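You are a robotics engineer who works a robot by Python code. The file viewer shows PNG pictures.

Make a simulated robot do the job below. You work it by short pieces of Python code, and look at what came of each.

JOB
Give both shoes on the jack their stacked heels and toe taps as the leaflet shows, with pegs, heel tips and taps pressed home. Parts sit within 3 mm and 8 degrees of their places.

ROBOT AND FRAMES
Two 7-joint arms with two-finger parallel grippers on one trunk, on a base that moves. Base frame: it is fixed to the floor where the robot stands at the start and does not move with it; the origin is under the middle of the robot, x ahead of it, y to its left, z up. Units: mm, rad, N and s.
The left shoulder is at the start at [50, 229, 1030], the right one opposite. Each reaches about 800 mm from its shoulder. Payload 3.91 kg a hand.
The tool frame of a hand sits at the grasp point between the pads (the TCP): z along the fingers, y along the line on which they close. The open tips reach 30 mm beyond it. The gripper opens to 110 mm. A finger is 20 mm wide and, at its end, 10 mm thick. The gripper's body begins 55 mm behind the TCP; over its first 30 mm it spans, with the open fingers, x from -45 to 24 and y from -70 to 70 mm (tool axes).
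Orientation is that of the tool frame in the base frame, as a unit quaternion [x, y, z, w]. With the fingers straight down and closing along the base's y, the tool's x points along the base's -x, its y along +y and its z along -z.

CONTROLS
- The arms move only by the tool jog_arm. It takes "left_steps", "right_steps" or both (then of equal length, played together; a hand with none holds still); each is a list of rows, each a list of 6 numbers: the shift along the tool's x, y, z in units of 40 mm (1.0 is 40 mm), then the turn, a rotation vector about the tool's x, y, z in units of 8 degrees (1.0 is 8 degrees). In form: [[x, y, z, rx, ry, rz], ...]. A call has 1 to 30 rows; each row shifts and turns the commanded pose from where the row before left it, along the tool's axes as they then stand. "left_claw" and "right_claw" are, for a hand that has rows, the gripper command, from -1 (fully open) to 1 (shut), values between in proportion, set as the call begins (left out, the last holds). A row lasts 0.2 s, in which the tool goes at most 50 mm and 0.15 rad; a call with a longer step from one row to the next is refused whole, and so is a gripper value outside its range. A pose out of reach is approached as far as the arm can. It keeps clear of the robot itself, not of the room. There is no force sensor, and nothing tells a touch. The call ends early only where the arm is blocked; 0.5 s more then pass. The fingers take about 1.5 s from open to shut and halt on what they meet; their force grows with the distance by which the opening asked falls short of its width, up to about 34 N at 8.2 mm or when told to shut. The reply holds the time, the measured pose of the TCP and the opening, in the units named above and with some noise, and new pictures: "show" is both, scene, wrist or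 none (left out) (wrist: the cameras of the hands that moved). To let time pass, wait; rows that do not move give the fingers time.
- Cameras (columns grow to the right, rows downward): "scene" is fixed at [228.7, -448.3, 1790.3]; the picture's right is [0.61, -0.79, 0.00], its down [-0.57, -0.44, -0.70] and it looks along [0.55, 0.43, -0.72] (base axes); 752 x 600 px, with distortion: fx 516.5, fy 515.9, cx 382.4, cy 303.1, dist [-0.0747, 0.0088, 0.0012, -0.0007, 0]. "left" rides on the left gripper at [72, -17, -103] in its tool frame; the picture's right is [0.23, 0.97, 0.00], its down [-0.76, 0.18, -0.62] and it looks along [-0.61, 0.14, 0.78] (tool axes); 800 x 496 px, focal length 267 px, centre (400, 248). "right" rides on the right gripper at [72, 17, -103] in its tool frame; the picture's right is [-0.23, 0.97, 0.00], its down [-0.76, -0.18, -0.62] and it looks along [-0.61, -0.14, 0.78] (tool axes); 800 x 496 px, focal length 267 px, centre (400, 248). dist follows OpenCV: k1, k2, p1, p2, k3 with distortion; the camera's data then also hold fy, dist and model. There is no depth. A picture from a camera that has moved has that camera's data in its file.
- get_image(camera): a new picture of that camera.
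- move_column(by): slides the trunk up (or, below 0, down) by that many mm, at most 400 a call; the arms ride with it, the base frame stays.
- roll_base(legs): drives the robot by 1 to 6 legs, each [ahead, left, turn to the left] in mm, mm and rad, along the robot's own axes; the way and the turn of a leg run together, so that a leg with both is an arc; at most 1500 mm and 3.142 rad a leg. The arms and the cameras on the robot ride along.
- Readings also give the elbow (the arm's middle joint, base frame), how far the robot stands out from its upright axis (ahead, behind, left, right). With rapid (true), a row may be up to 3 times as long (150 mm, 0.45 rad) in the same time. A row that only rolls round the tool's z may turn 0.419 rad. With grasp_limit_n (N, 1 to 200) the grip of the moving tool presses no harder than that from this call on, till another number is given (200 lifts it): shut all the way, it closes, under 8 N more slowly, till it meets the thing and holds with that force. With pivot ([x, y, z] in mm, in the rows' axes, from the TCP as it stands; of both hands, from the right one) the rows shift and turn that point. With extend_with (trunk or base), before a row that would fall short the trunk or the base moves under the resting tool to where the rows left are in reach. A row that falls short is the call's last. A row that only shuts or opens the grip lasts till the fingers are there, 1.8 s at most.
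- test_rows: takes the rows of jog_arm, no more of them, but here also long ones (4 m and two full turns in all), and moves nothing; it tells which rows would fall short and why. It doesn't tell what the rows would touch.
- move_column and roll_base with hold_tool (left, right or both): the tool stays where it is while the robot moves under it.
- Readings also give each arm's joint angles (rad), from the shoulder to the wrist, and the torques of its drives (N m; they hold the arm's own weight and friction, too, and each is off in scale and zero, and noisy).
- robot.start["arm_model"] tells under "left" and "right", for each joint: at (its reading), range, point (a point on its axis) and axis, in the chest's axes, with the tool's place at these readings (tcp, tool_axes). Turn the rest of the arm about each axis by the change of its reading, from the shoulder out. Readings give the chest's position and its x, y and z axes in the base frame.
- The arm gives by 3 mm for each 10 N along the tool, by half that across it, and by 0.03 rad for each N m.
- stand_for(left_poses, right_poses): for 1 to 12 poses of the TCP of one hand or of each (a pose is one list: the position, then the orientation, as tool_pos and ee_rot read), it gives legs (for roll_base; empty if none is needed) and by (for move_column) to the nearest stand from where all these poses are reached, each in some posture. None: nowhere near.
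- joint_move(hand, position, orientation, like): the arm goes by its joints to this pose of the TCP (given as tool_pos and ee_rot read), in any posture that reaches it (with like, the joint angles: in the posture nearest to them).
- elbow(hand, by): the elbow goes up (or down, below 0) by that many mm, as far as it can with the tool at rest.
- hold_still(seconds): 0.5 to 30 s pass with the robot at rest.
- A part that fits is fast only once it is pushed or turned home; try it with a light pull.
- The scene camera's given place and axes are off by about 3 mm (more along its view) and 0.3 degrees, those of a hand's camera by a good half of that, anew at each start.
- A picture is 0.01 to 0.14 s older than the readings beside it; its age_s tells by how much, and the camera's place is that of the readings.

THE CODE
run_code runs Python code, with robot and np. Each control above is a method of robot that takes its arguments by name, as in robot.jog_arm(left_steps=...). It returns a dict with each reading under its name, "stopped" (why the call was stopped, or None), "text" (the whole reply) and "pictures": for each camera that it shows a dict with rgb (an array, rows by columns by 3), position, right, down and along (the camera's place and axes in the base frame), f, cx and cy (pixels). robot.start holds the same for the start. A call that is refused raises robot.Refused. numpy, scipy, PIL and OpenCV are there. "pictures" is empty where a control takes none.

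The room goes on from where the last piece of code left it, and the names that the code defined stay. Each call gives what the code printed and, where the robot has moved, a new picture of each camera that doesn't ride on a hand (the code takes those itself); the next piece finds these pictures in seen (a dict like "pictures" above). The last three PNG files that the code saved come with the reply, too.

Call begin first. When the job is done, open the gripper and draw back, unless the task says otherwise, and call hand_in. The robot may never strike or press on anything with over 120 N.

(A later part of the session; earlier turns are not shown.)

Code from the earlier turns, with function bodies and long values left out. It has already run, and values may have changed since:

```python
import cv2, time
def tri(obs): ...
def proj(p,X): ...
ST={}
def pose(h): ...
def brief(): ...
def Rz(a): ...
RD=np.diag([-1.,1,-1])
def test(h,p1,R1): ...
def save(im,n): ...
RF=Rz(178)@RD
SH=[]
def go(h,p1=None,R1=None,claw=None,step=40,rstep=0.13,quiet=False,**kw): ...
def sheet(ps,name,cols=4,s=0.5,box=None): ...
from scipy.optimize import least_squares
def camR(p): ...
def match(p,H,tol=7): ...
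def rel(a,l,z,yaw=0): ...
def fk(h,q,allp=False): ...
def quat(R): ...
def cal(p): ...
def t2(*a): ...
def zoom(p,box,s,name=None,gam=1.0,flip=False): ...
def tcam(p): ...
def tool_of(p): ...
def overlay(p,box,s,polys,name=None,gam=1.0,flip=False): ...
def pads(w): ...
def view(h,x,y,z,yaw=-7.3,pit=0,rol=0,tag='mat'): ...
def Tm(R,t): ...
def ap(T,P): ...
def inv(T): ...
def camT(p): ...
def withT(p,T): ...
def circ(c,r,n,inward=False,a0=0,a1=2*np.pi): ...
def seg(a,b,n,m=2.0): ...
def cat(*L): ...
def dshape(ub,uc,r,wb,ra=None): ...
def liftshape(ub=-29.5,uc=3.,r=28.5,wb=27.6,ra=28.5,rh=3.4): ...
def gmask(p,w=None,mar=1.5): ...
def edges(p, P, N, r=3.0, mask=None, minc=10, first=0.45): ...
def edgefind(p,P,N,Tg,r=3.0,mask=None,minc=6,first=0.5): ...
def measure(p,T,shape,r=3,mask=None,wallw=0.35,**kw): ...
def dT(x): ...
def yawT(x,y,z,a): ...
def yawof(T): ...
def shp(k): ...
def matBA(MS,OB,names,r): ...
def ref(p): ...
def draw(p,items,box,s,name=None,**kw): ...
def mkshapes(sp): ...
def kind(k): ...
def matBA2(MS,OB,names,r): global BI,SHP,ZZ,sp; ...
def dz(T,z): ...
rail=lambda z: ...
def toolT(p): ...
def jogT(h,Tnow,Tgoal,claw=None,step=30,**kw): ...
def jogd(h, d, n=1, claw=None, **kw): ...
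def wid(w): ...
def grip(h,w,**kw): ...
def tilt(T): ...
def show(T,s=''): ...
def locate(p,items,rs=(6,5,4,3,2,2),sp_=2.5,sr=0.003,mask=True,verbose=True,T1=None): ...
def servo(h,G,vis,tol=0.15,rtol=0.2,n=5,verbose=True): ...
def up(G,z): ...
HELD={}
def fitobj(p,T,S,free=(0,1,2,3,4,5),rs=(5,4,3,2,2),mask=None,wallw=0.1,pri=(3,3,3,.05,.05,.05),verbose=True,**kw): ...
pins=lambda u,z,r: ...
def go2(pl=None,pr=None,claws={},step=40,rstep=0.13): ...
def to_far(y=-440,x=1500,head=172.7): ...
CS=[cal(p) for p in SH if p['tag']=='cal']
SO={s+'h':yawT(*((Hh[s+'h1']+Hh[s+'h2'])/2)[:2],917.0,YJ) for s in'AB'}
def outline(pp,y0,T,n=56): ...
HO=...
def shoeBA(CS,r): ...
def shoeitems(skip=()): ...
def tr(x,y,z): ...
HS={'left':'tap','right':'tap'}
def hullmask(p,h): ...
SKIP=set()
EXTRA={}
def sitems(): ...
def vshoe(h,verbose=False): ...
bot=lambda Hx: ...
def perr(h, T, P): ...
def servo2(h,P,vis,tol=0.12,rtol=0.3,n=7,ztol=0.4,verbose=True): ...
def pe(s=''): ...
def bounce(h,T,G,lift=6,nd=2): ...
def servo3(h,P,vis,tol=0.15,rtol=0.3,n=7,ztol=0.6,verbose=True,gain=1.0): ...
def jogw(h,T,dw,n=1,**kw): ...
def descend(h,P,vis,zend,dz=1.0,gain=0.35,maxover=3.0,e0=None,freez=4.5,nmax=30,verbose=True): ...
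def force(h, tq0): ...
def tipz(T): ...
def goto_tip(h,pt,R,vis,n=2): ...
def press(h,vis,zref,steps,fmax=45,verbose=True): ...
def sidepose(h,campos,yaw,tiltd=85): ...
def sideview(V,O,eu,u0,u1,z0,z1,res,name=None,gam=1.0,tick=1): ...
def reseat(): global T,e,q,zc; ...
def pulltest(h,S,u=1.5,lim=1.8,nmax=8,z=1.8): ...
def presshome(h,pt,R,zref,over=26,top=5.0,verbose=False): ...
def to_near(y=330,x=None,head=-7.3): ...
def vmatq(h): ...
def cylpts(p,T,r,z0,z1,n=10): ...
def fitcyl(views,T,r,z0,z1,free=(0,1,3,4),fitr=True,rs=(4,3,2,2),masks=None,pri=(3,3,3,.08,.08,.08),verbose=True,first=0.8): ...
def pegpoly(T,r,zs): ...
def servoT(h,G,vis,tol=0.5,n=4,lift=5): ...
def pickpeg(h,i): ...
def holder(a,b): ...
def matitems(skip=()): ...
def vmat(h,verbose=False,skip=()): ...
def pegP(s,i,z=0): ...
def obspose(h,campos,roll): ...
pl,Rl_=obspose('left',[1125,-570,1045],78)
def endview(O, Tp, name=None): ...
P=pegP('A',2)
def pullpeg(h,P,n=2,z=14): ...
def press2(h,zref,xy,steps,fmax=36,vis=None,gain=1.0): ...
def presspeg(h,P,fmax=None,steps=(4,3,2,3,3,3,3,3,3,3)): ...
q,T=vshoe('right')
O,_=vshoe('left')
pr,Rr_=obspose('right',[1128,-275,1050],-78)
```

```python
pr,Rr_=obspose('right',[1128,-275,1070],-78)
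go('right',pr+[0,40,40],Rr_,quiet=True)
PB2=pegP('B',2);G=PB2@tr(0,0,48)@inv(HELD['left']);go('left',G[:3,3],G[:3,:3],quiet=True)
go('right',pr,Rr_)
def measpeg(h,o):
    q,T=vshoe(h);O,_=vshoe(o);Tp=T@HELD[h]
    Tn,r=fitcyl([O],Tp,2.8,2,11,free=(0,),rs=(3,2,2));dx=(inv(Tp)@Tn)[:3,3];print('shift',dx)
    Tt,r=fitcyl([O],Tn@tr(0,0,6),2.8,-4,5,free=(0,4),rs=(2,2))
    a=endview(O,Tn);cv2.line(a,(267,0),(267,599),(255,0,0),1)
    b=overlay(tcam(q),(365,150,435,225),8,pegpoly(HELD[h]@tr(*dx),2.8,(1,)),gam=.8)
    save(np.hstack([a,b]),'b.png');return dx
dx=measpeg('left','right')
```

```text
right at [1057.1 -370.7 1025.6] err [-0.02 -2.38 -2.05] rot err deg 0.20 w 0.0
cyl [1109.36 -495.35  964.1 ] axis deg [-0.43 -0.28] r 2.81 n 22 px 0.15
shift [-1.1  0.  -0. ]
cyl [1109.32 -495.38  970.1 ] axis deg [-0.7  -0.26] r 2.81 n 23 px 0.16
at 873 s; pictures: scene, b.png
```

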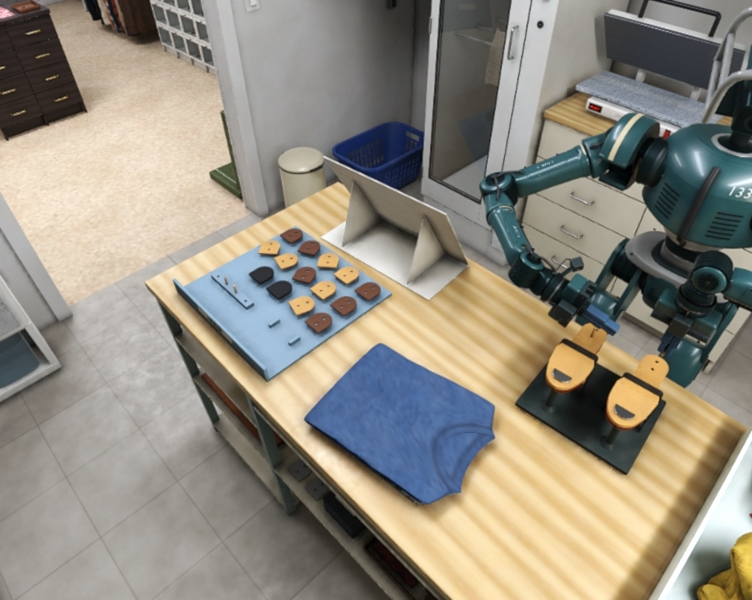

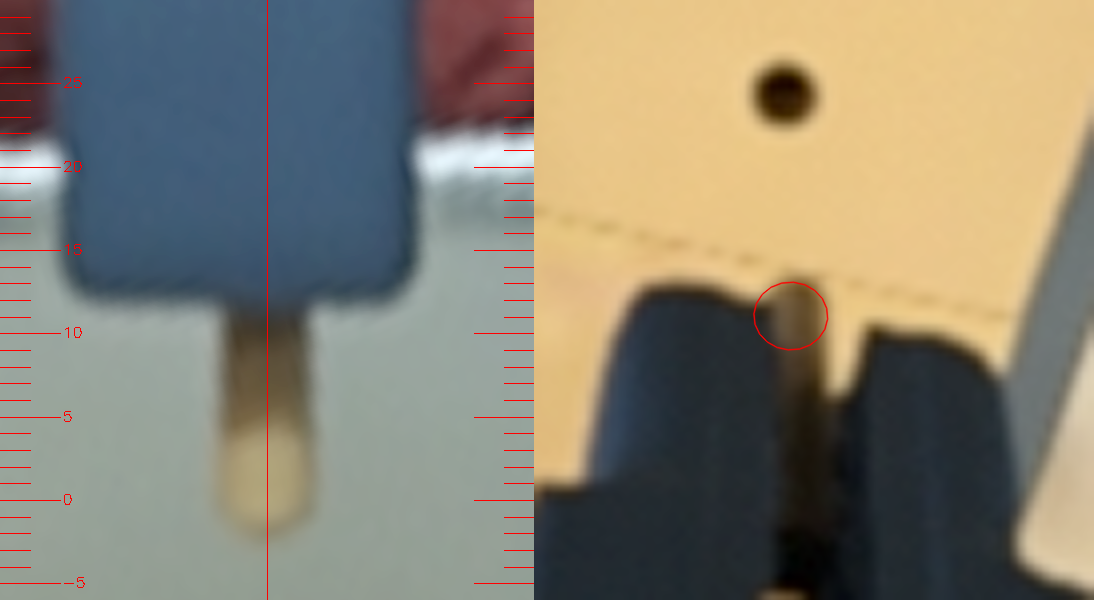

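```python
HELD['left']=HELD['left']@tr(dx[0],0,-0.9)
def insertpeg(h,P):
    q,T=servo3(h,P@tr(0,0,6),vshoe,tol=0.35,n=5,gain=.5)
    tq0=np.array(ST[h+'_joint torques']);e,re=perr(h,T,P);zc=e[2];o=[]
    for i in range(22):
        c=-0.35*e[:2] if e[2]>1.8 else np.zeros(2)
        jogw(h,T,P[:3,:3]@[c[0],c[1],-1.3]);zc-=1.3;q,T=vshoe(h);e,re=perr(h,T,P);F=force(h,tq0);o.append('%.1f(%.1f,%.1f)@%.0f'%(e[2],e[0],e[1],F[2]))
        if e[2]<-6.9 or F[2]>12 or ST['stopped']: break
    print(' '.join(o));return q,T,e,zc
SKIP.add('BhH');EXTRA['Bh1']=(SO['Bh'],(HO['h'][0][:16],HO['h'][1][:16]))
q,T,e,zc=insertpeg('left',PB2)
O,_=vshoe('right');a=sideview(O,PB2[:3,3],SO['Ah'][:3,0],-20,40,-12,30,0.1,'b.png',gam=.8)
```

```text
servo left iters 4 err [-0.47 -0.41  0.13] rot [-0.15  0.17  0.03] fit n 109 px 0.09
5.0(-0.5,-0.4)@1 3.6(-0.5,-0.4)@1 1.9(0.8,-0.2)@1 1.1(-0.1,-0.9)@1 -0.0(-0.3,-0.5)@1 -0.5(-0.3,-0.5)@3 -1.1(-0.2,-0.5)@4 -1.6(-0.3,-0.5)@7 -2.6(-0.3,-0.5)@8 -3.1(-0.3,-0.5)@9 -3.5(-0.3,-0.5)@11 -5.8(-0.3,-0.4)@8 -6.3(-0.5,-0.5)@9 -7.3(-0.3,-0.6)@10
at 894 s; pictures: scene, b.png
```

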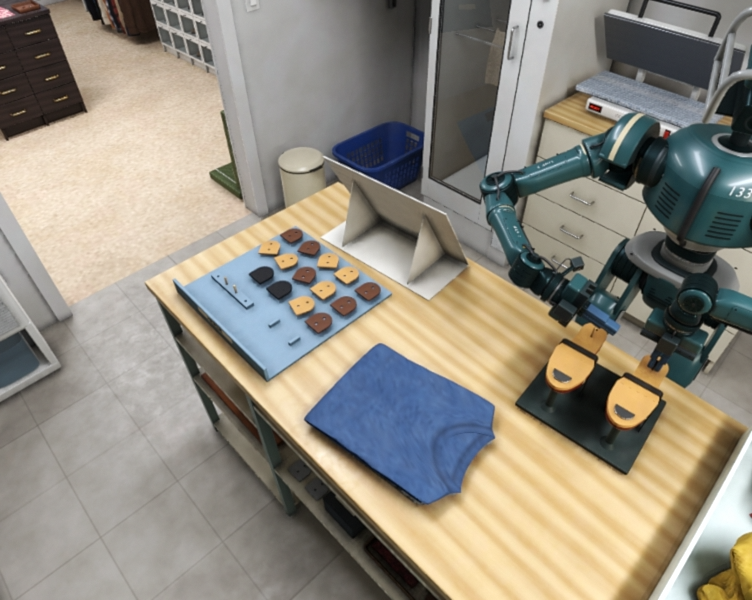

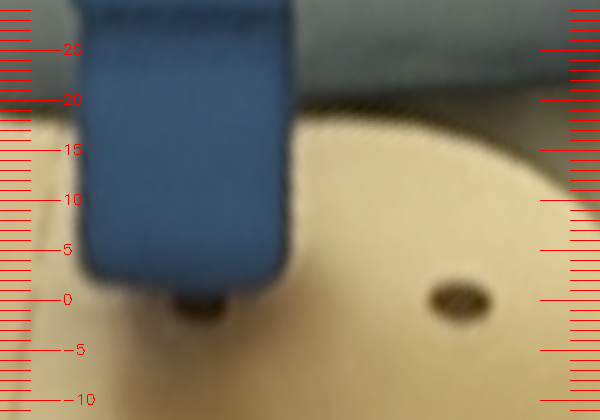

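```python
def finishpeg(h,P,e,zc,o=None):
    q,T=vshoe(h);jogw(h,T,[0,0,max(e[2]-zc-1.5,0)],2);grip(h,20);HS[h]=None;jogw(h,T,[0,0,34],3)
    presspeg(h,P);q,T=vshoe(h)
    if o:
        O,_=vshoe(o);sideview(O,P[:3,3],SO['Ah'][:3,0],-35,40,-12,36,0.1,'a.png',gam=.8);fitcyl([q,O],P,2.8,4,22,masks=[gmask(q),gmask(O)]);print(P[:3,3])
finishpeg('left',PB2,e,zc,'right')
```

```text
press 31.27@-1N(-0.3,-0.1) 29.81@3N(-0.3,-0.1) 29.79@6N(-0.4,0.0) 29.53@12N(-0.6,0.8) 29.20@19N(-0.8,0.5) 28.94@25N(-0.1,0.8) 28.53@31N(-0.7,0.4) 28.28@35N(-0.6,-0.8) 27.85@41N(-1.7,0.7) side cmd [ 1.23 -2.28]
cyl [1108.48 -494.3   917.25] axis deg [-0.64  0.81] r 2.77 n 40 px 0.25
[1108.24 -494.52  917.25]
at 914 s; pictures: scene, a.png
```

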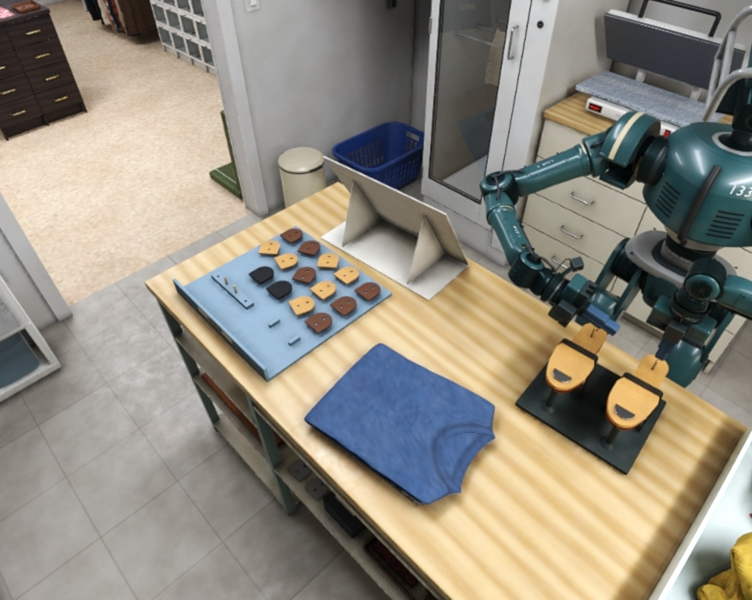

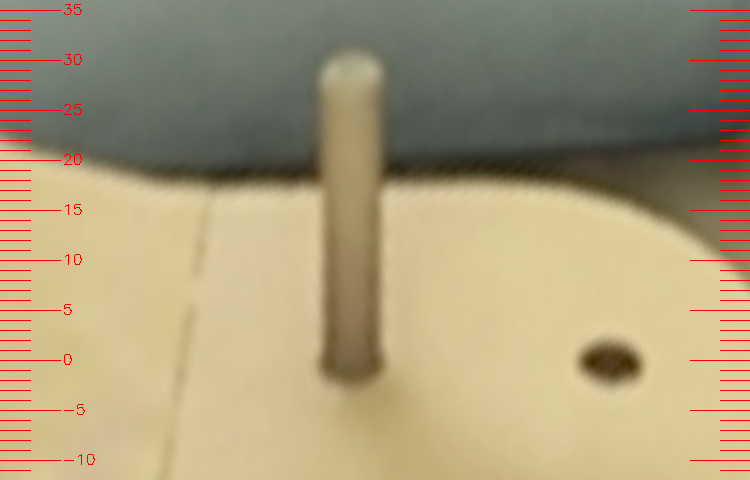

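```python
def clear(z=1100):
    for h in('left','right'):
        p,R=pose(h)
        if p[2]<z: go(h,[p[0],p[1],z],quiet=True)
clear();go2(rel(380,200,1170),rel(380,-200,1170),{'left':wid(40),'right':wid(40)})
r=to_near(500)
if not r['stopped']:
    qr=pickpeg('right',1)
    go('right',[740,380,1000],quiet=True);go('right',*rel(380,-260,1100),quiet=True)
    ql=pickpeg('left',2)
    go('left',[760,600,1000],quiet=True)
```

```text
base [1774.4  874.7] head 172.4 stop None
base [ 271.1 1077.2] head 172.5 stop None
base [251.7 505.9] head -7.1 stop None
base [317.3 501.9] head -7.2 stop None
servo right iters 1 err [ 0.69  0.31 -0.4 ] rot 0.17 fit n 195 px 0.15
servo right iters 2 err [-0.05  0.45  0.48] rot 0.46 fit n 130 px 0.10
w 10.0 4.8
held [-0.27 -0.08 45.55] [ 0.12 -0.09]
cyl [-0.27  0.1  45.55] axis deg [ 0.12 -0.09] r 2.88 n 12 px 0.15
w 4.8
servo left iters 1 err [ 0.1  -0.14 -0.22] rot 0.51 fit n 297 px 0.15
servo left iters 2 err [ 0.13 -0.44  0.17] rot 0.23 fit n 248 px 0.16
w 9.8 4.3
held [ 0.01 -0.28 45.72] [-0.22 -0.1 ]
cyl [ 0.01  1.01 45.72] axis deg [-0.22 -0.1 ] r 1.69 n 22 px 0.17
w 4.3
at 983 s; pictures: scene, right.png, left.png
```

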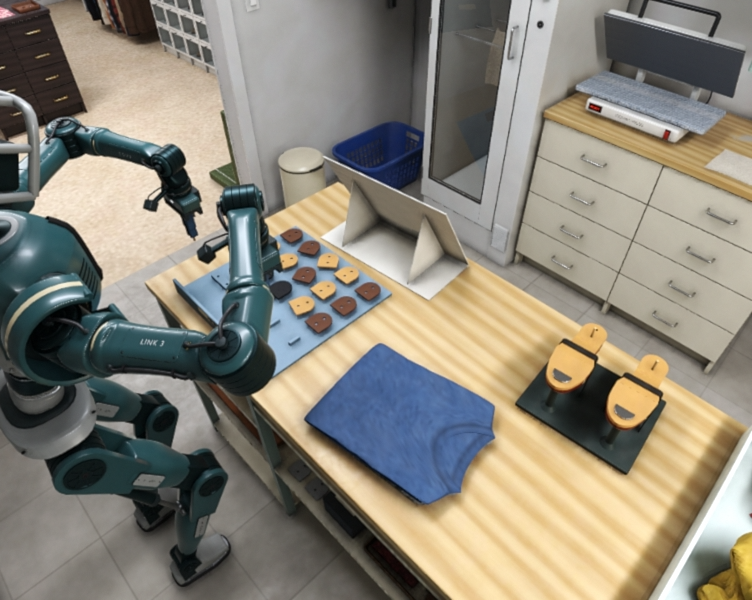

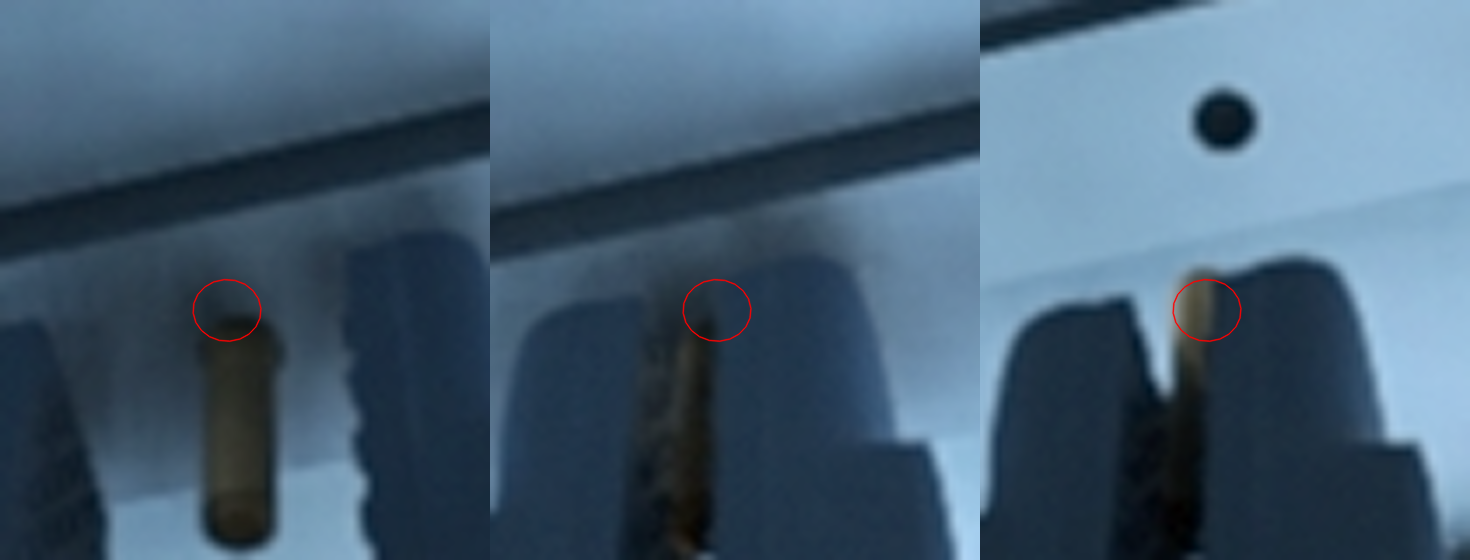

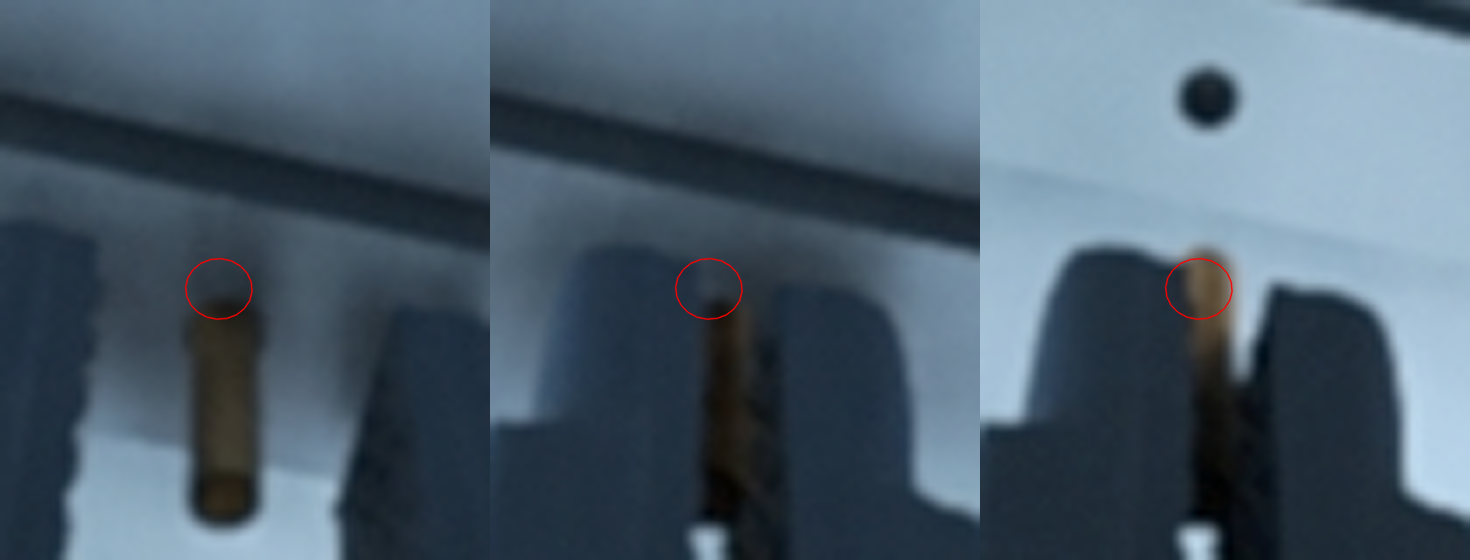

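```python
go2(rel(380,200,1170),rel(380,-200,1170))
r=to_far()
if not r['stopped']:
    HELD['right'][1,3]=0.1
    PA1=pegP('A',1);G=PA1@tr(0,0,48)@inv(HELD['right']);go('right',up(G,30)[:3,3],G[:3,:3],quiet=True);go('right',G[:3,3],G[:3,:3],quiet=True)
    pl,Rl_=obspose('left',[1145,-575,1068],78)
    go('left',pl+[0,-40,50],Rl_,quiet=True);go('left',pl,Rl_)
    dx=measpeg('right','left')
```

```text
base [ 272.1 1073. ] head 172.7 stop None
base [1758.8  881. ] head 172.7 stop None
base [1701.2 -385.1] head 172.8 stop None
base [1498.8 -439.2] head 172.7 stop None
left at [1071.8 -475.9 1034.1] err [ 0.69 -0.38 -0.47] rot err deg 0.13 w 4.3
cyl [1140.68 -352.7   965.07] axis deg [-0.04  0.48] r 2.77 n 22 px 0.06
shift [ 0.27 -0.    0.  ]
cyl [1140.68 -352.65  971.07] axis deg [0.44 0.45] r 2.77 n 23 px 0.09
at 1027 s; pictures: scene, b.png
```

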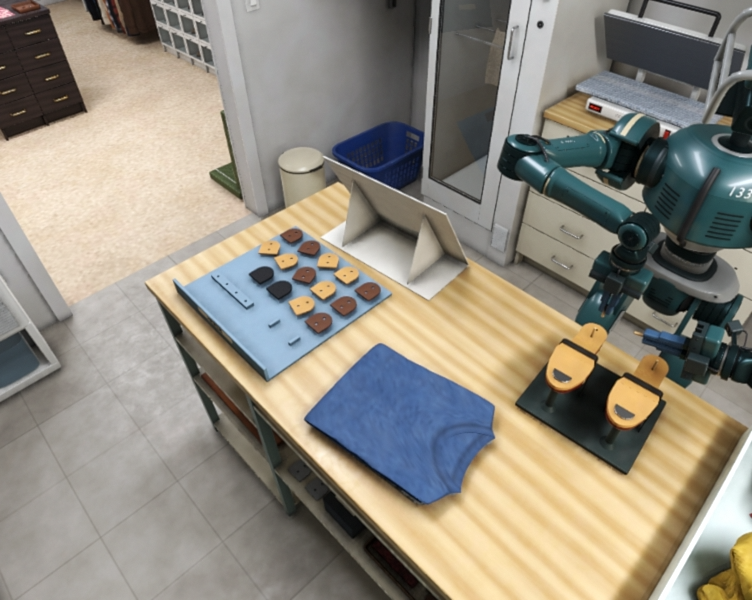

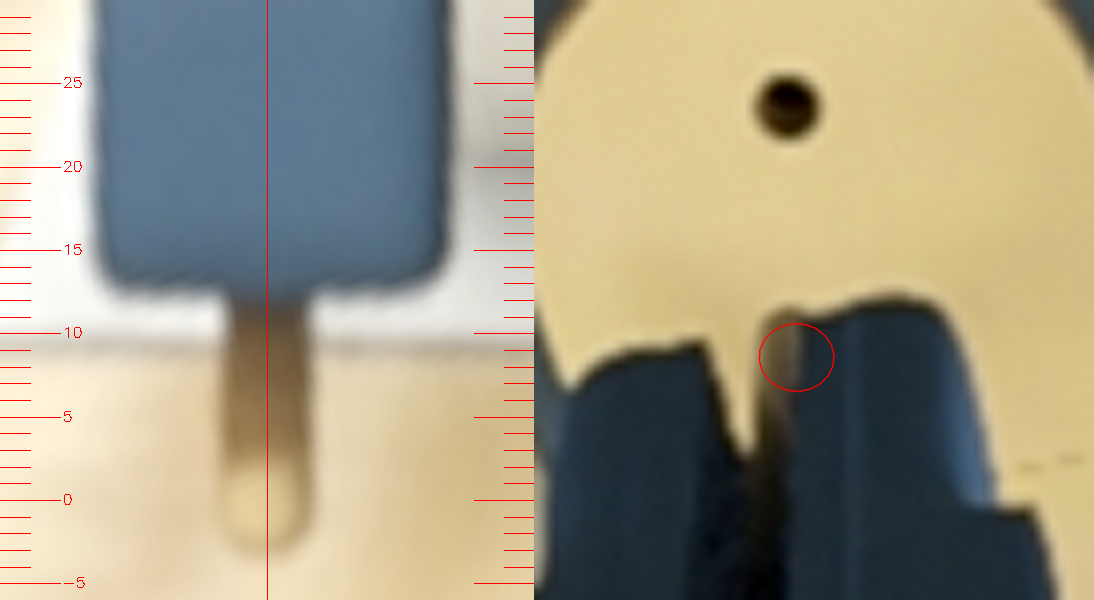

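```python
HELD['right']=HELD['right']@tr(dx[0],0,-2.0)
def insertpeg(h,P,zend=-7.9):
    q,T=servo3(h,P@tr(0,0,6),vshoe,tol=0.35,n=5,gain=.5)
    tq0=np.array(ST[h+'_joint torques']);e,re=perr(h,T,P);zc=e[2];o=[]
    for i in range(22):
        c=-0.35*e[:2] if e[2]>1.0 else np.zeros(2)
        jogw(h,T,P[:3,:3]@[c[0],c[1],-1.3]);zc-=1.3;q,T=vshoe(h);e,re=perr(h,T,P);F=force(h,tq0);o.append('%.1f(%.1f,%.1f)@%.0f'%(e[2],e[0],e[1],F[2]))
        if e[2]<zend or F[2]>13 or ST['stopped']: break
    print(' '.join(o));return q,T,e,zc
EXTRA.pop('Ah1')
q,T,e,zc=insertpeg('right',PA1)
if e[2]<-6.5: finishpeg('right',PA1,e,zc,'left')
```

```text
servo right iters 3 err [ 0.3   0.01 -0.22] rot [-0.13 -0.21  0.27] fit n 85 px 0.07
4.5(0.4,0.1)@1 3.8(0.2,0.1)@-1 2.1(0.3,0.1)@1 1.6(-0.2,0.3)@1 0.2(-0.1,0.3)@2 -0.5(-0.2,0.3)@4 -0.8(-0.1,0.4)@5 -1.2(-0.1,0.4)@6 -2.0(-0.1,0.4)@6 -2.7(-0.1,0.4)@9 -3.1(-0.1,0.4)@9 -5.7(-0.0,0.4)@9 -6.5(0.1,0.3)@10 -6.7(0.1,0.3)@10 -6.8(0.1,0.3)@13
 press 31.18@-2N(-0.5,0.2) 29.74@3N(-0.7,0.0) 29.74@6N(-0.8,-0.2) 29.72@12N(-1.4,-1.1) 29.15@16N(-0.3,-0.0) 29.08@22N(-1.2,-0.6) 28.65@28N(-0.9,-0.7) 28.28@31N(-1.5,0.0) 27.84@36N(-0.5,0.8) side cmd [2.02 2.92]
cyl [1141.24 -352.19  917.25] axis deg [0.22 2.21] r 2.97 n 42 px 0.27
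[1141.36 -351.92  917.25]
at 1068 s; pictures: scene, a.png
```

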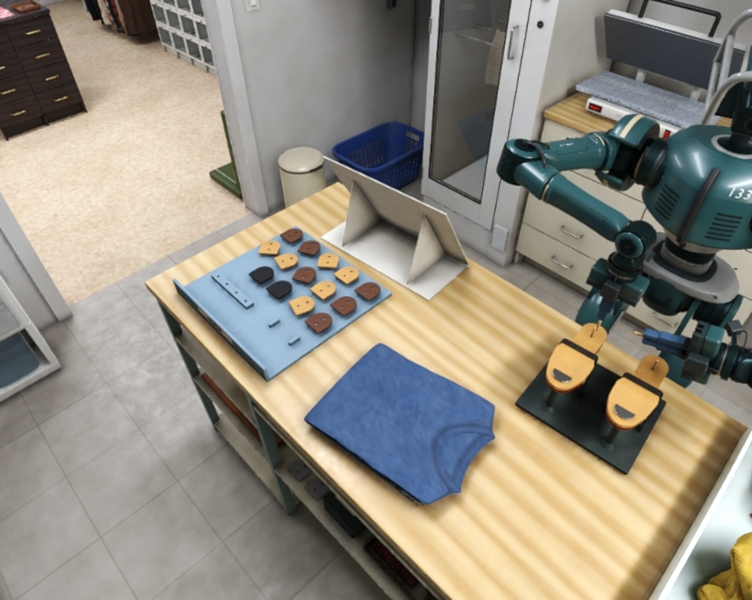

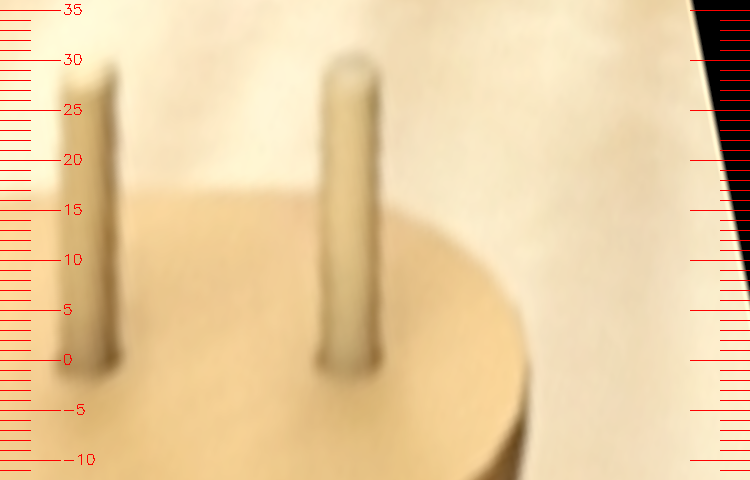

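```python
go('left',pl+[0,-60,70],Rl_,quiet=True);go('left',[1130,-560,1100],RF,quiet=True)
go('right',[1135,-300,1090],quiet=True)
pr,Rr_=obspose('right',[1150,-275,1072],-78)
go('right',pr+[0,40,40],Rr_,quiet=True)
HELD['left'][1,3]=-0.1
PB1=pegP('B',1);G=PB1@tr(0,0,48)@inv(HELD['left']);go('left',G[:3,3],G[:3,:3],quiet=True)
go('right',pr,Rr_)
dx=measpeg('left','right')
```

```text
right at [1079.2 -368.4 1029.5] err [ 0.08 -0.08 -0.15] rot err deg 0.33 w 0.0
cyl [1134.   -496.35  964.39] axis deg [ 0.15 -0.38] r 2.84 n 22 px 0.10
shift [ 0.24 -0.    0.  ]
cyl [1134.03 -496.39  970.39] axis deg [-0.77 -0.34] r 2.84 n 23 px 0.10
at 1081 s; pictures: scene, b.png
```

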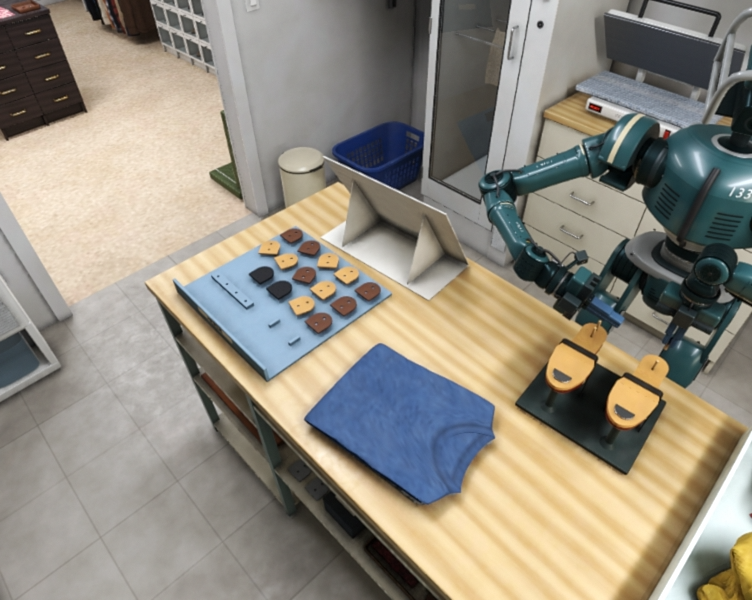

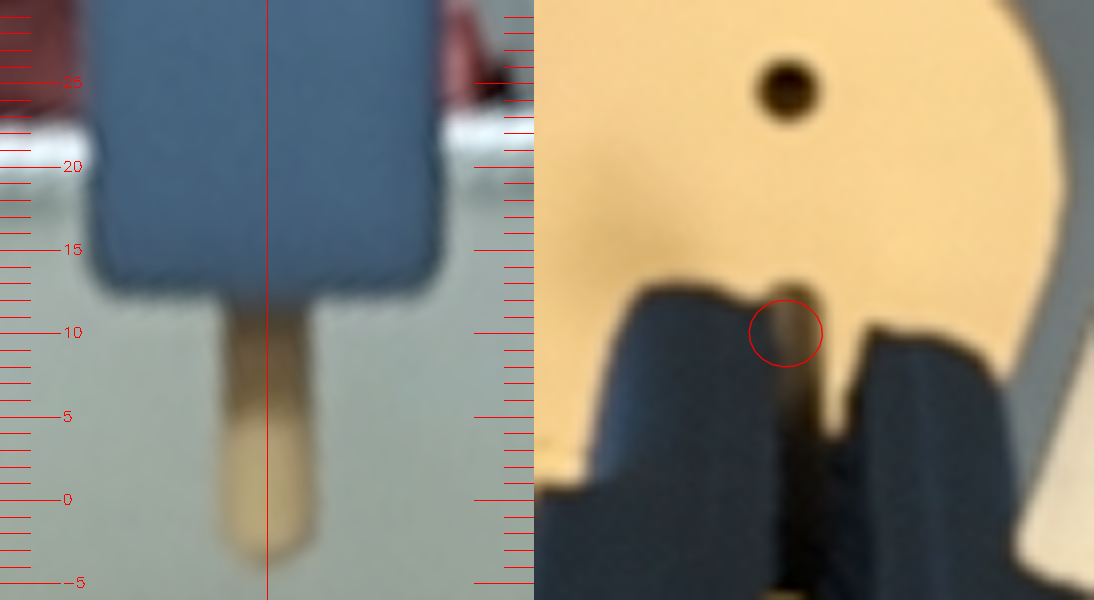

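```python
HELD['left']=HELD['left']@tr(dx[0],0,-2.6)
EXTRA.pop('Bh1')
q,T,e,zc=insertpeg('left',PB1)
if e[2]<-6.0: finishpeg('left',PB1,e,zc,'right')
```

```text
servo left iters 2 err [0.08 0.08 0.28] rot [0.24 0.24 0.08] fit n 66 px 0.04
4.7(0.3,0.1)@1 3.3(-0.3,-0.2)@-0 1.9(-0.2,-0.2)@1 0.6(-0.1,-0.4)@2 -0.6(0.0,-0.4)@3 -0.9(0.1,-0.4)@5 -1.4(0.2,-0.4)@7 -2.1(0.2,-0.4)@8 -2.7(0.2,-0.4)@9 -3.2(0.1,-0.4)@11 -5.7(0.2,-0.4)@9 -7.1(0.1,-0.4)@9 -7.3(0.1,-0.4)@11 -7.4(0.1,-0.4)@14
 press 31.42@-2N(-0.8,0.5) 29.65@2N(-0.2,-0.2) 29.53@6N(-0.1,-0.0) 29.33@12N(-1.1,0.2) 29.20@17N(-0.4,0.2) 29.02@23N(0.5,0.2) 28.47@30N(-0.7,0.8) 27.89@36N(-0.8,-1.4) 27.71@42N(-1.0,1.2) side cmd [ 1.31 -1.18]
cyl [1134.57 -495.43  917.25] axis deg [ 0.22 -0.57] r 2.66 n 43 px 0.28
[1134.2  -495.81  917.25]
at 1120 s; pictures: scene, a.png
```

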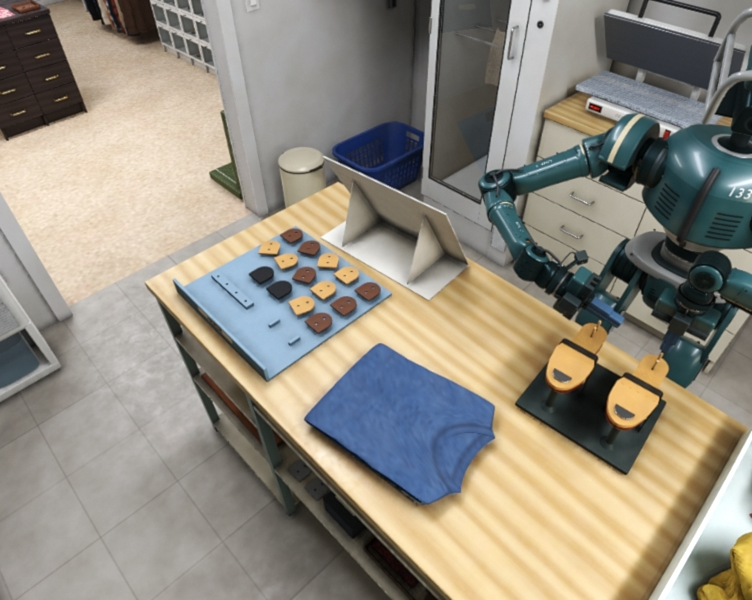

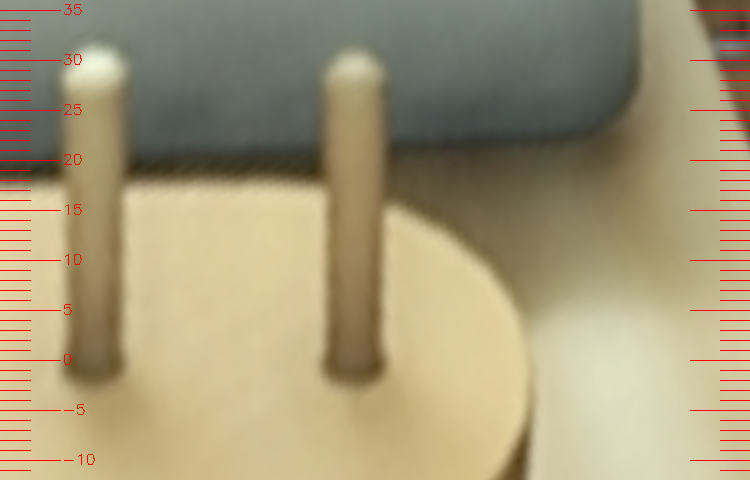

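```python
clear();go('left',*rel(380,240,1170),quiet=True)
go('right',[1130,-330,1090],RF,claw=wid(66),quiet=True);HS['right']=None;HS['left']=None
HV=[]
for a in [(1125,-420,1030,178,-25),(1128,-351,1010,178,0),(1128,-420,1030,88,-10),(1128,-351,1020,-2.8,0),(1128,-351,985,-2.8,0),(1121,-425,1040,-2.8,-15),(1121,-495,1020,-2.8,0),(1121,-495,985,-2.8,0)]:
    m=view('right',*a,tag='shoe')
    if m: HV.append(locate(m,sitems()))
sheet(HV,'a.png',cols=2,s=0.9,box=(0,0,800,330));brief()
```

```text
locate: n 139 med px 0.15 shift [ 0.5   0.47 -0.66] rot [-0.04  0.02  0.02]
locate: n 80 med px 0.06 shift [-0.4   0.58 -1.35] rot [0.05 0.12 0.15]
locate: n 129 med px 0.08 shift [-0.89  0.16 -0.75] rot [ 0.    0.03 -0.14]
locate: n 77 med px 0.13 shift [0.42 0.71 0.04] rot [-0.02 -0.58 -0.01]
locate: n 78 med px 0.11 shift [-0.89  0.26 -0.83] rot [-0.02 -0.53  0.01]
locate: n 77 med px 0.12 shift [-0.88  1.75  0.24] rot [-0.  -0.4 -0.1]
locate: n 80 med px 0.13 shift [-0.31 -0.6   0.42] rot [-0.04 -0.14 -0.09]
locate: n 78 med px 0.12 shift [-0.56  1.43  0.  ] rot [-0.11 -0.08 -0.01]
t 1143.4 base [1503.5, -441.4, 3.01] chest [1498.7, -439.5, 1179.6] out [470.0, 295.0, 539.0, 295.0] stop None
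  left [1090.1, -630.4, 1171.6] [0.998, -0.063, -0.001, -0.001] w 0.0 q [1.979, 0.977, -1.456, 1.939, -1.176, 1.899, -2.098] el [1216.9, -883.1, 1258.4]
  right [1120.9, -494.9, 986.4] [0.026, 1.0, 0.003, 0.001] w 66.2 q [1.998, -0.138, -2.011, 1.567, -1.096, 1.122, 1.424] el [1193.4, -227.5, 1294.0]
at 1143 s; pictures: scene, a.png
```

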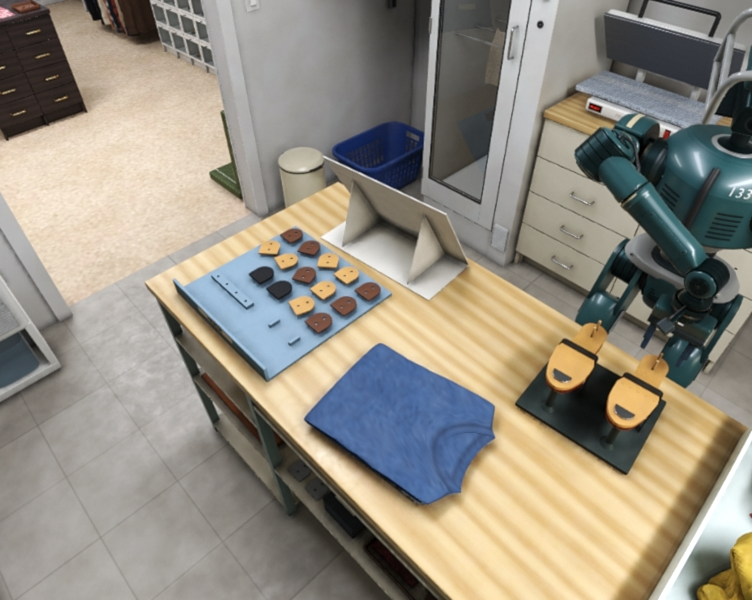

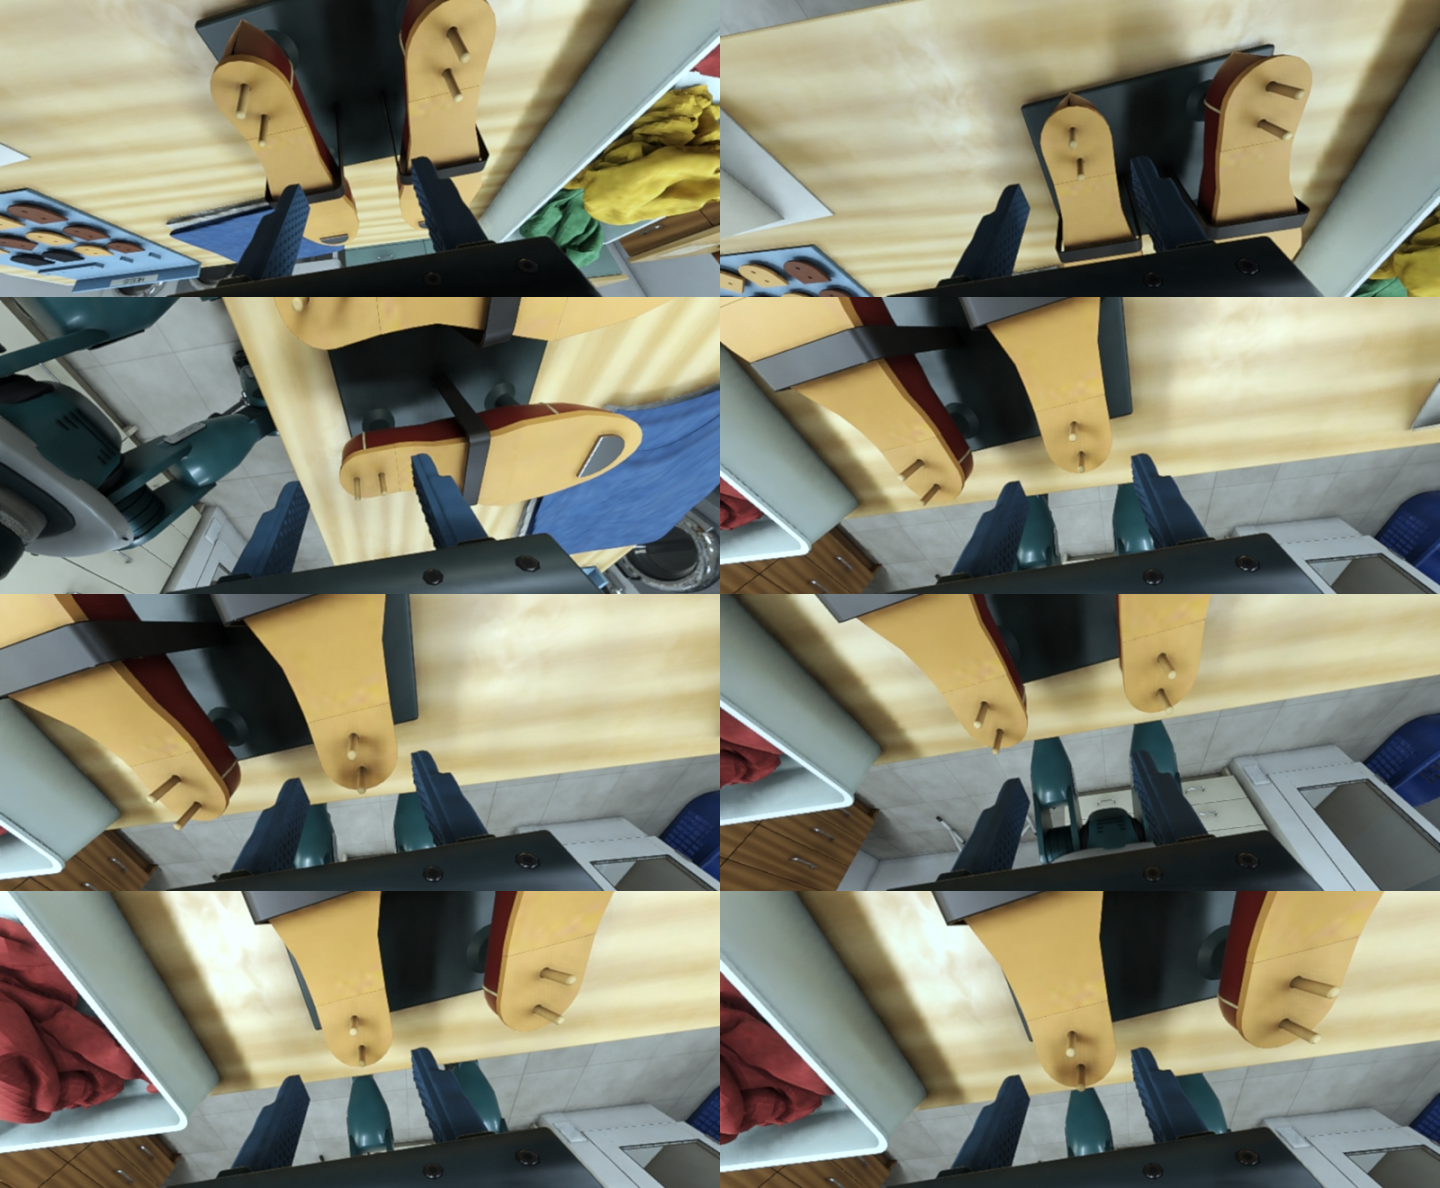

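```python
US=np.arange(-33,-84,-3.);UK=np.linspace(-30,-86,5)
zk=34*(lambda t:t*t*(3-2*t))((-30-UK)/93);
from scipy.interpolate import CubicSpline
VV={(s,sd):np.full(len(US),28.) for s in'AB' for sd in(1,-1)}
def shank(s,sd,v,zk):
    z=CubicSpline(UK[::-1],zk[::-1])(US);P=np.c_[US,sd*v,z];Tg=np.gradient(P,axis=0);Tg/=np.linalg.norm(Tg,axis=1)[:,None]
    N=np.cross(Tg,[0,0,1.]);N/=np.linalg.norm(N,axis=1)[:,None];N*=np.sign(N[:,1]*sd)[:,None];return P,N,Tg
def measure(p,T,shape,r=3,mask=None,wallw=0.35,**kw):
    P,N=shape[:2];Pw=ap(T,P);Nw=N@T[:3,:3].T;Tg=np.cross(T[:3,2],Nw) if len(shape)==2 else shape[2]@T[:3,:3].T
    ok,q,n,st=edgefind(p,Pw,Nw,Tg,r,mask,**kw)
    v=p['position']-Pw;v/=np.linalg.norm(v,axis=1)[:,None];w=np.where((v*Nw).sum(1)>0.03,wallw,1.)
    return np.where(ok)[0],q[ok],n[ok],w[ok]
VW=[ref(p) for p in CS]+HV;VM=[gmask(p) for p in VW]
for r in(9,6,4,2.5,2):
    M=[(p,k)+measure(p,SO[k[0]+'h'],shank(*k,VV[k],zk),r,m,wallw=0.15,minc=8) for p,m in zip(VW,VM) for k in VV];M=[m for m in M if len(m[2])>4];ks=list(VV)
    def f(x):
        z=np.r_[0,x[:4]];V=x[4:].reshape(4,-1);S={k:ap(SO[k[0]+'h'],shank(*k,V[j],z)[0]) for j,k in enumerate(ks)}
        return np.concatenate([((proj(p,S[k][i])-Q)*n).sum(1)*w/.4 for p,k,i,Q,n,w in M]+[np.diff(V,2,axis=1).ravel()/.3])
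    s=least_squares(f,np.r_[zk[1:],np.concatenate([VV[k] for k in ks])],loss='soft_l1' if r>3 else 'cauchy',f_scale=.7,max_nfev=10)
    zk=np.r_[0,s.x[:4]];V=s.x[4:].reshape(4,-1);VV={k:V[j] for j,k in enumerate(ks)};print(r,len(s.fun),np.median(abs(s.fun))*.4,zk)
print(V)
for k in VV: EXTRA['sh%s%d'%k]=(SO[k[0]+'h'],shank(*k,VV[k],zk))
c1=tri([(HV[1],(1021-720)/.9,104/.9),(HV[3],(1132-720)/.9,(413-297)/.9),(HV[0],196/.9,21/.9)]);c2=tri([(HV[1],(1273-720)/.9,45/.9),(HV[6],316/.9,(1029-891)/.9)]);print(c1,c2)
draw(HV[4],sitems(),(0,0,600,280),2.5,'a.png');
```

```text
9 1871 0.12492732082311608 [ 0.    2.19  7.18 13.22 23.1 ]
6 1898 0.09846577113642559 [ 0.    2.23  7.12 13.61 22.02]
4 1910 0.09895860719694284 [ 0.    2.25  7.12 13.61 22.  ]
2.5 1914 0.09327847880012206 [ 0.    2.28  7.16 13.67 22.01]
2 1915 0.09066126765016091 [ 0.    2.29  7.17 13.68 21.97]
[[28.03 28.02 28.09 28.14 28.14 28.07 28.06 28.11 28.2  28.25 28.29 28.78 29.57 30.36 31.13 31.85 32.52]
 [28.45 28.42 28.45 28.46 28.46 28.45 28.45 28.47 28.47 28.45 28.5  29.07 29.82 30.6  31.36 32.13 32.9 ]
 [28.55 28.54 28.54 28.56 28.54 28.53 28.54 28.56 28.56 28.54 28.53 29.1  29.85 30.65 31.45 32.24 33.  ]
 [28.07 28.03 28.09 28.1  28.09 28.04 28.05 28.12 28.19 28.24 28.34 28.74 29.54 30.34 31.1  31.89 32.59]]
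(array([1152.48, -291.79,  807.  ]), [0.36, 0.97, 1.08]) (array([1137.26, -556.79,  813.69]), [0.42, 0.42])
at 1143 s; pictures: a.png
```

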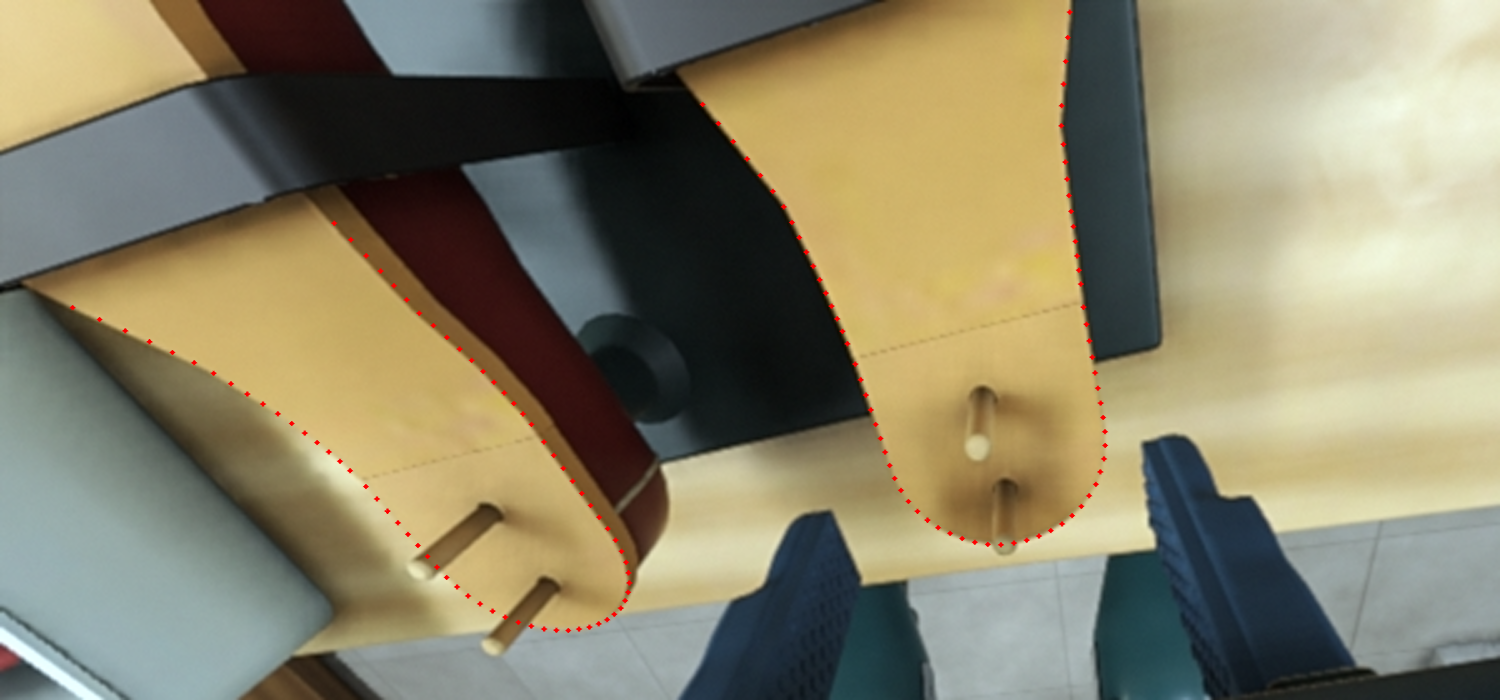

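```python
def fitline(T,a,b,nrm,n=20,rs=(9,6,4,2.5,2),pri=4):
    a=np.array(a,float);b=np.array(b,float);nrm=np.array(nrm,float);s_=np.linspace(0,1,n)[:,None];x=np.zeros(2)
    mk=lambda x:(a+s_*(b-a)+x[0]*nrm+[0,0,x[1]],np.tile(nrm,(n,1)))
    for r in rs:
        M=[(p,)+measure(p,T,mk(x),r,m,wallw=0.0,minc=12,first=.8) for p,m in zip(VW,VM)];M=[m for m in M if len(m[1])>4 and m[4].max()>0]
        f=lambda x:np.concatenate([((proj(p,ap(T,mk(x)[0][i]))-Q)*nn).sum(1)*w/.4 for p,i,Q,nn,w in M]+[x/pri])
        s=least_squares(f,x,loss='soft_l1' if r>3 else 'cauchy',f_scale=.7);x=s.x
    print(x,len(M),len(s.fun),'%.2f'%(np.median(abs(s.fun))*.4));return T,mk(x)
print(ap(inv(SO['Ah']),c1[0]),ap(inv(SO['Ah']),c2[0]))
for s in'AB': EXTRA['strap'+s]=fitline(SO[s+'h'],[-84,-26,25],[-84,26,25],[1,0,0],14)
EXTRA['baseX']=fitline(SO['Ah'],[20,-105,-102],[20,-42,-102],[1,0,0],16)
EXTRA['baseY1']=fitline(SO['Ah'],[-70,60,-102],[12,60,-102],[0,1,0],16)
EXTRA['baseY2']=fitline(SO['Ah'],[-70,-204,-102],[12,-204,-102],[0,-1,0],16)
HV=[locate(cal(p0),sitems()) for p0 in SH[-8:]]
PEG={}
for s in'AB':
    for i in(1,2):
        P=pegP(s,i);PEG[s,i],r=fitcyl(HV,P@tr(0,0,15),2.8,-11,11,masks=[gmask(p) for p in HV],rs=(3,2,2),first=.9);print('  ',s,i,'base off',ap(inv(SO[s+'h']),ap(PEG[s,i],[0,0,-15]))[:2],'top',ap(inv(SO[s+'h']),ap(PEG[s,i],[0,0,14]))[:2])
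a=draw(HV[4],sitems(),(0,0,600,280),2.5,'a.png')
pp=sum([pegpoly(PEG[k],2.8,(-15,13.3)) for k in PEG],[])
save(np.hstack([overlay(HV[4],(360,140,430,230),7,pp),overlay(HV[7],(355,140,425,230),7,pp),overlay(HV[0],(240,80,310,170),7,pp)]),'b.png')
```

```text
[  21.12   60.6  -110.25] [  19.06 -204.82 -103.56]
[0. 0.] 0 2 0.00
[-2.22 -0.1 ] 1 10 0.10
[ 0.78 -3.81] 12 180 0.12
[ 1.05 -0.26] 14 153 0.24
[ 2.32 -2.34] 11 131 0.21
locate: n 227 med px 0.15 shift [ 0.44  0.62 -0.61] rot [-0.03  0.04  0.05]
locate: n 214 med px 0.08 shift [-0.65  0.39 -1.14] rot [0.09 0.07 0.1 ]
locate: n 184 med px 0.08 shift [-0.9   0.09 -0.92] rot [-0.02  0.04 -0.12]
locate: n 198 med px 0.09 shift [-0.06  1.   -0.59] rot [-0.22 -0.6  -0.09]
locate: n 203 med px 0.16 shift [-1.04  0.57 -1.45] rot [-0.15 -0.63 -0.01]
locate: n 141 med px 0.09 shift [-1.44  0.68  0.37] rot [-0.02 -0.13 -0.04]
locate: n 172 med px 0.08 shift [-0.15 -0.79  0.36] rot [-0.02 -0.08 -0.11]
locate: n 163 med px 0.12 shift [-0.07  1.24  0.02] rot [ 0.01 -0.03 -0.07]
cyl [1141.5  -351.77  932.25] axis deg [-0.27 -1.59] r 2.48 n 165 px 0.71
   A 1 base off [13.18  0.57] top [13.08 -0.24]
cyl [1115.51 -350.99  932.25] axis deg [-0.14 -0.97] r 2.83 n 165 px 0.40
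   A 2 base off [-12.85  -0.1 ] top [-12.89  -0.59]
cyl [1134.16 -495.54  932.25] axis deg [ 0.32 -0.41] r 2.78 n 154 px 0.20
   B 1 base off [12.85  0.37] top [13.03  0.17]
cyl [1108.21 -494.36  932.25] axis deg [ 0.02 -0.46] r 2.76 n 145 px 0.12
   B 2 base off [-13.05   0.28] top [-13.03   0.05]
at 1143 s; pictures: a.png, b.png
```

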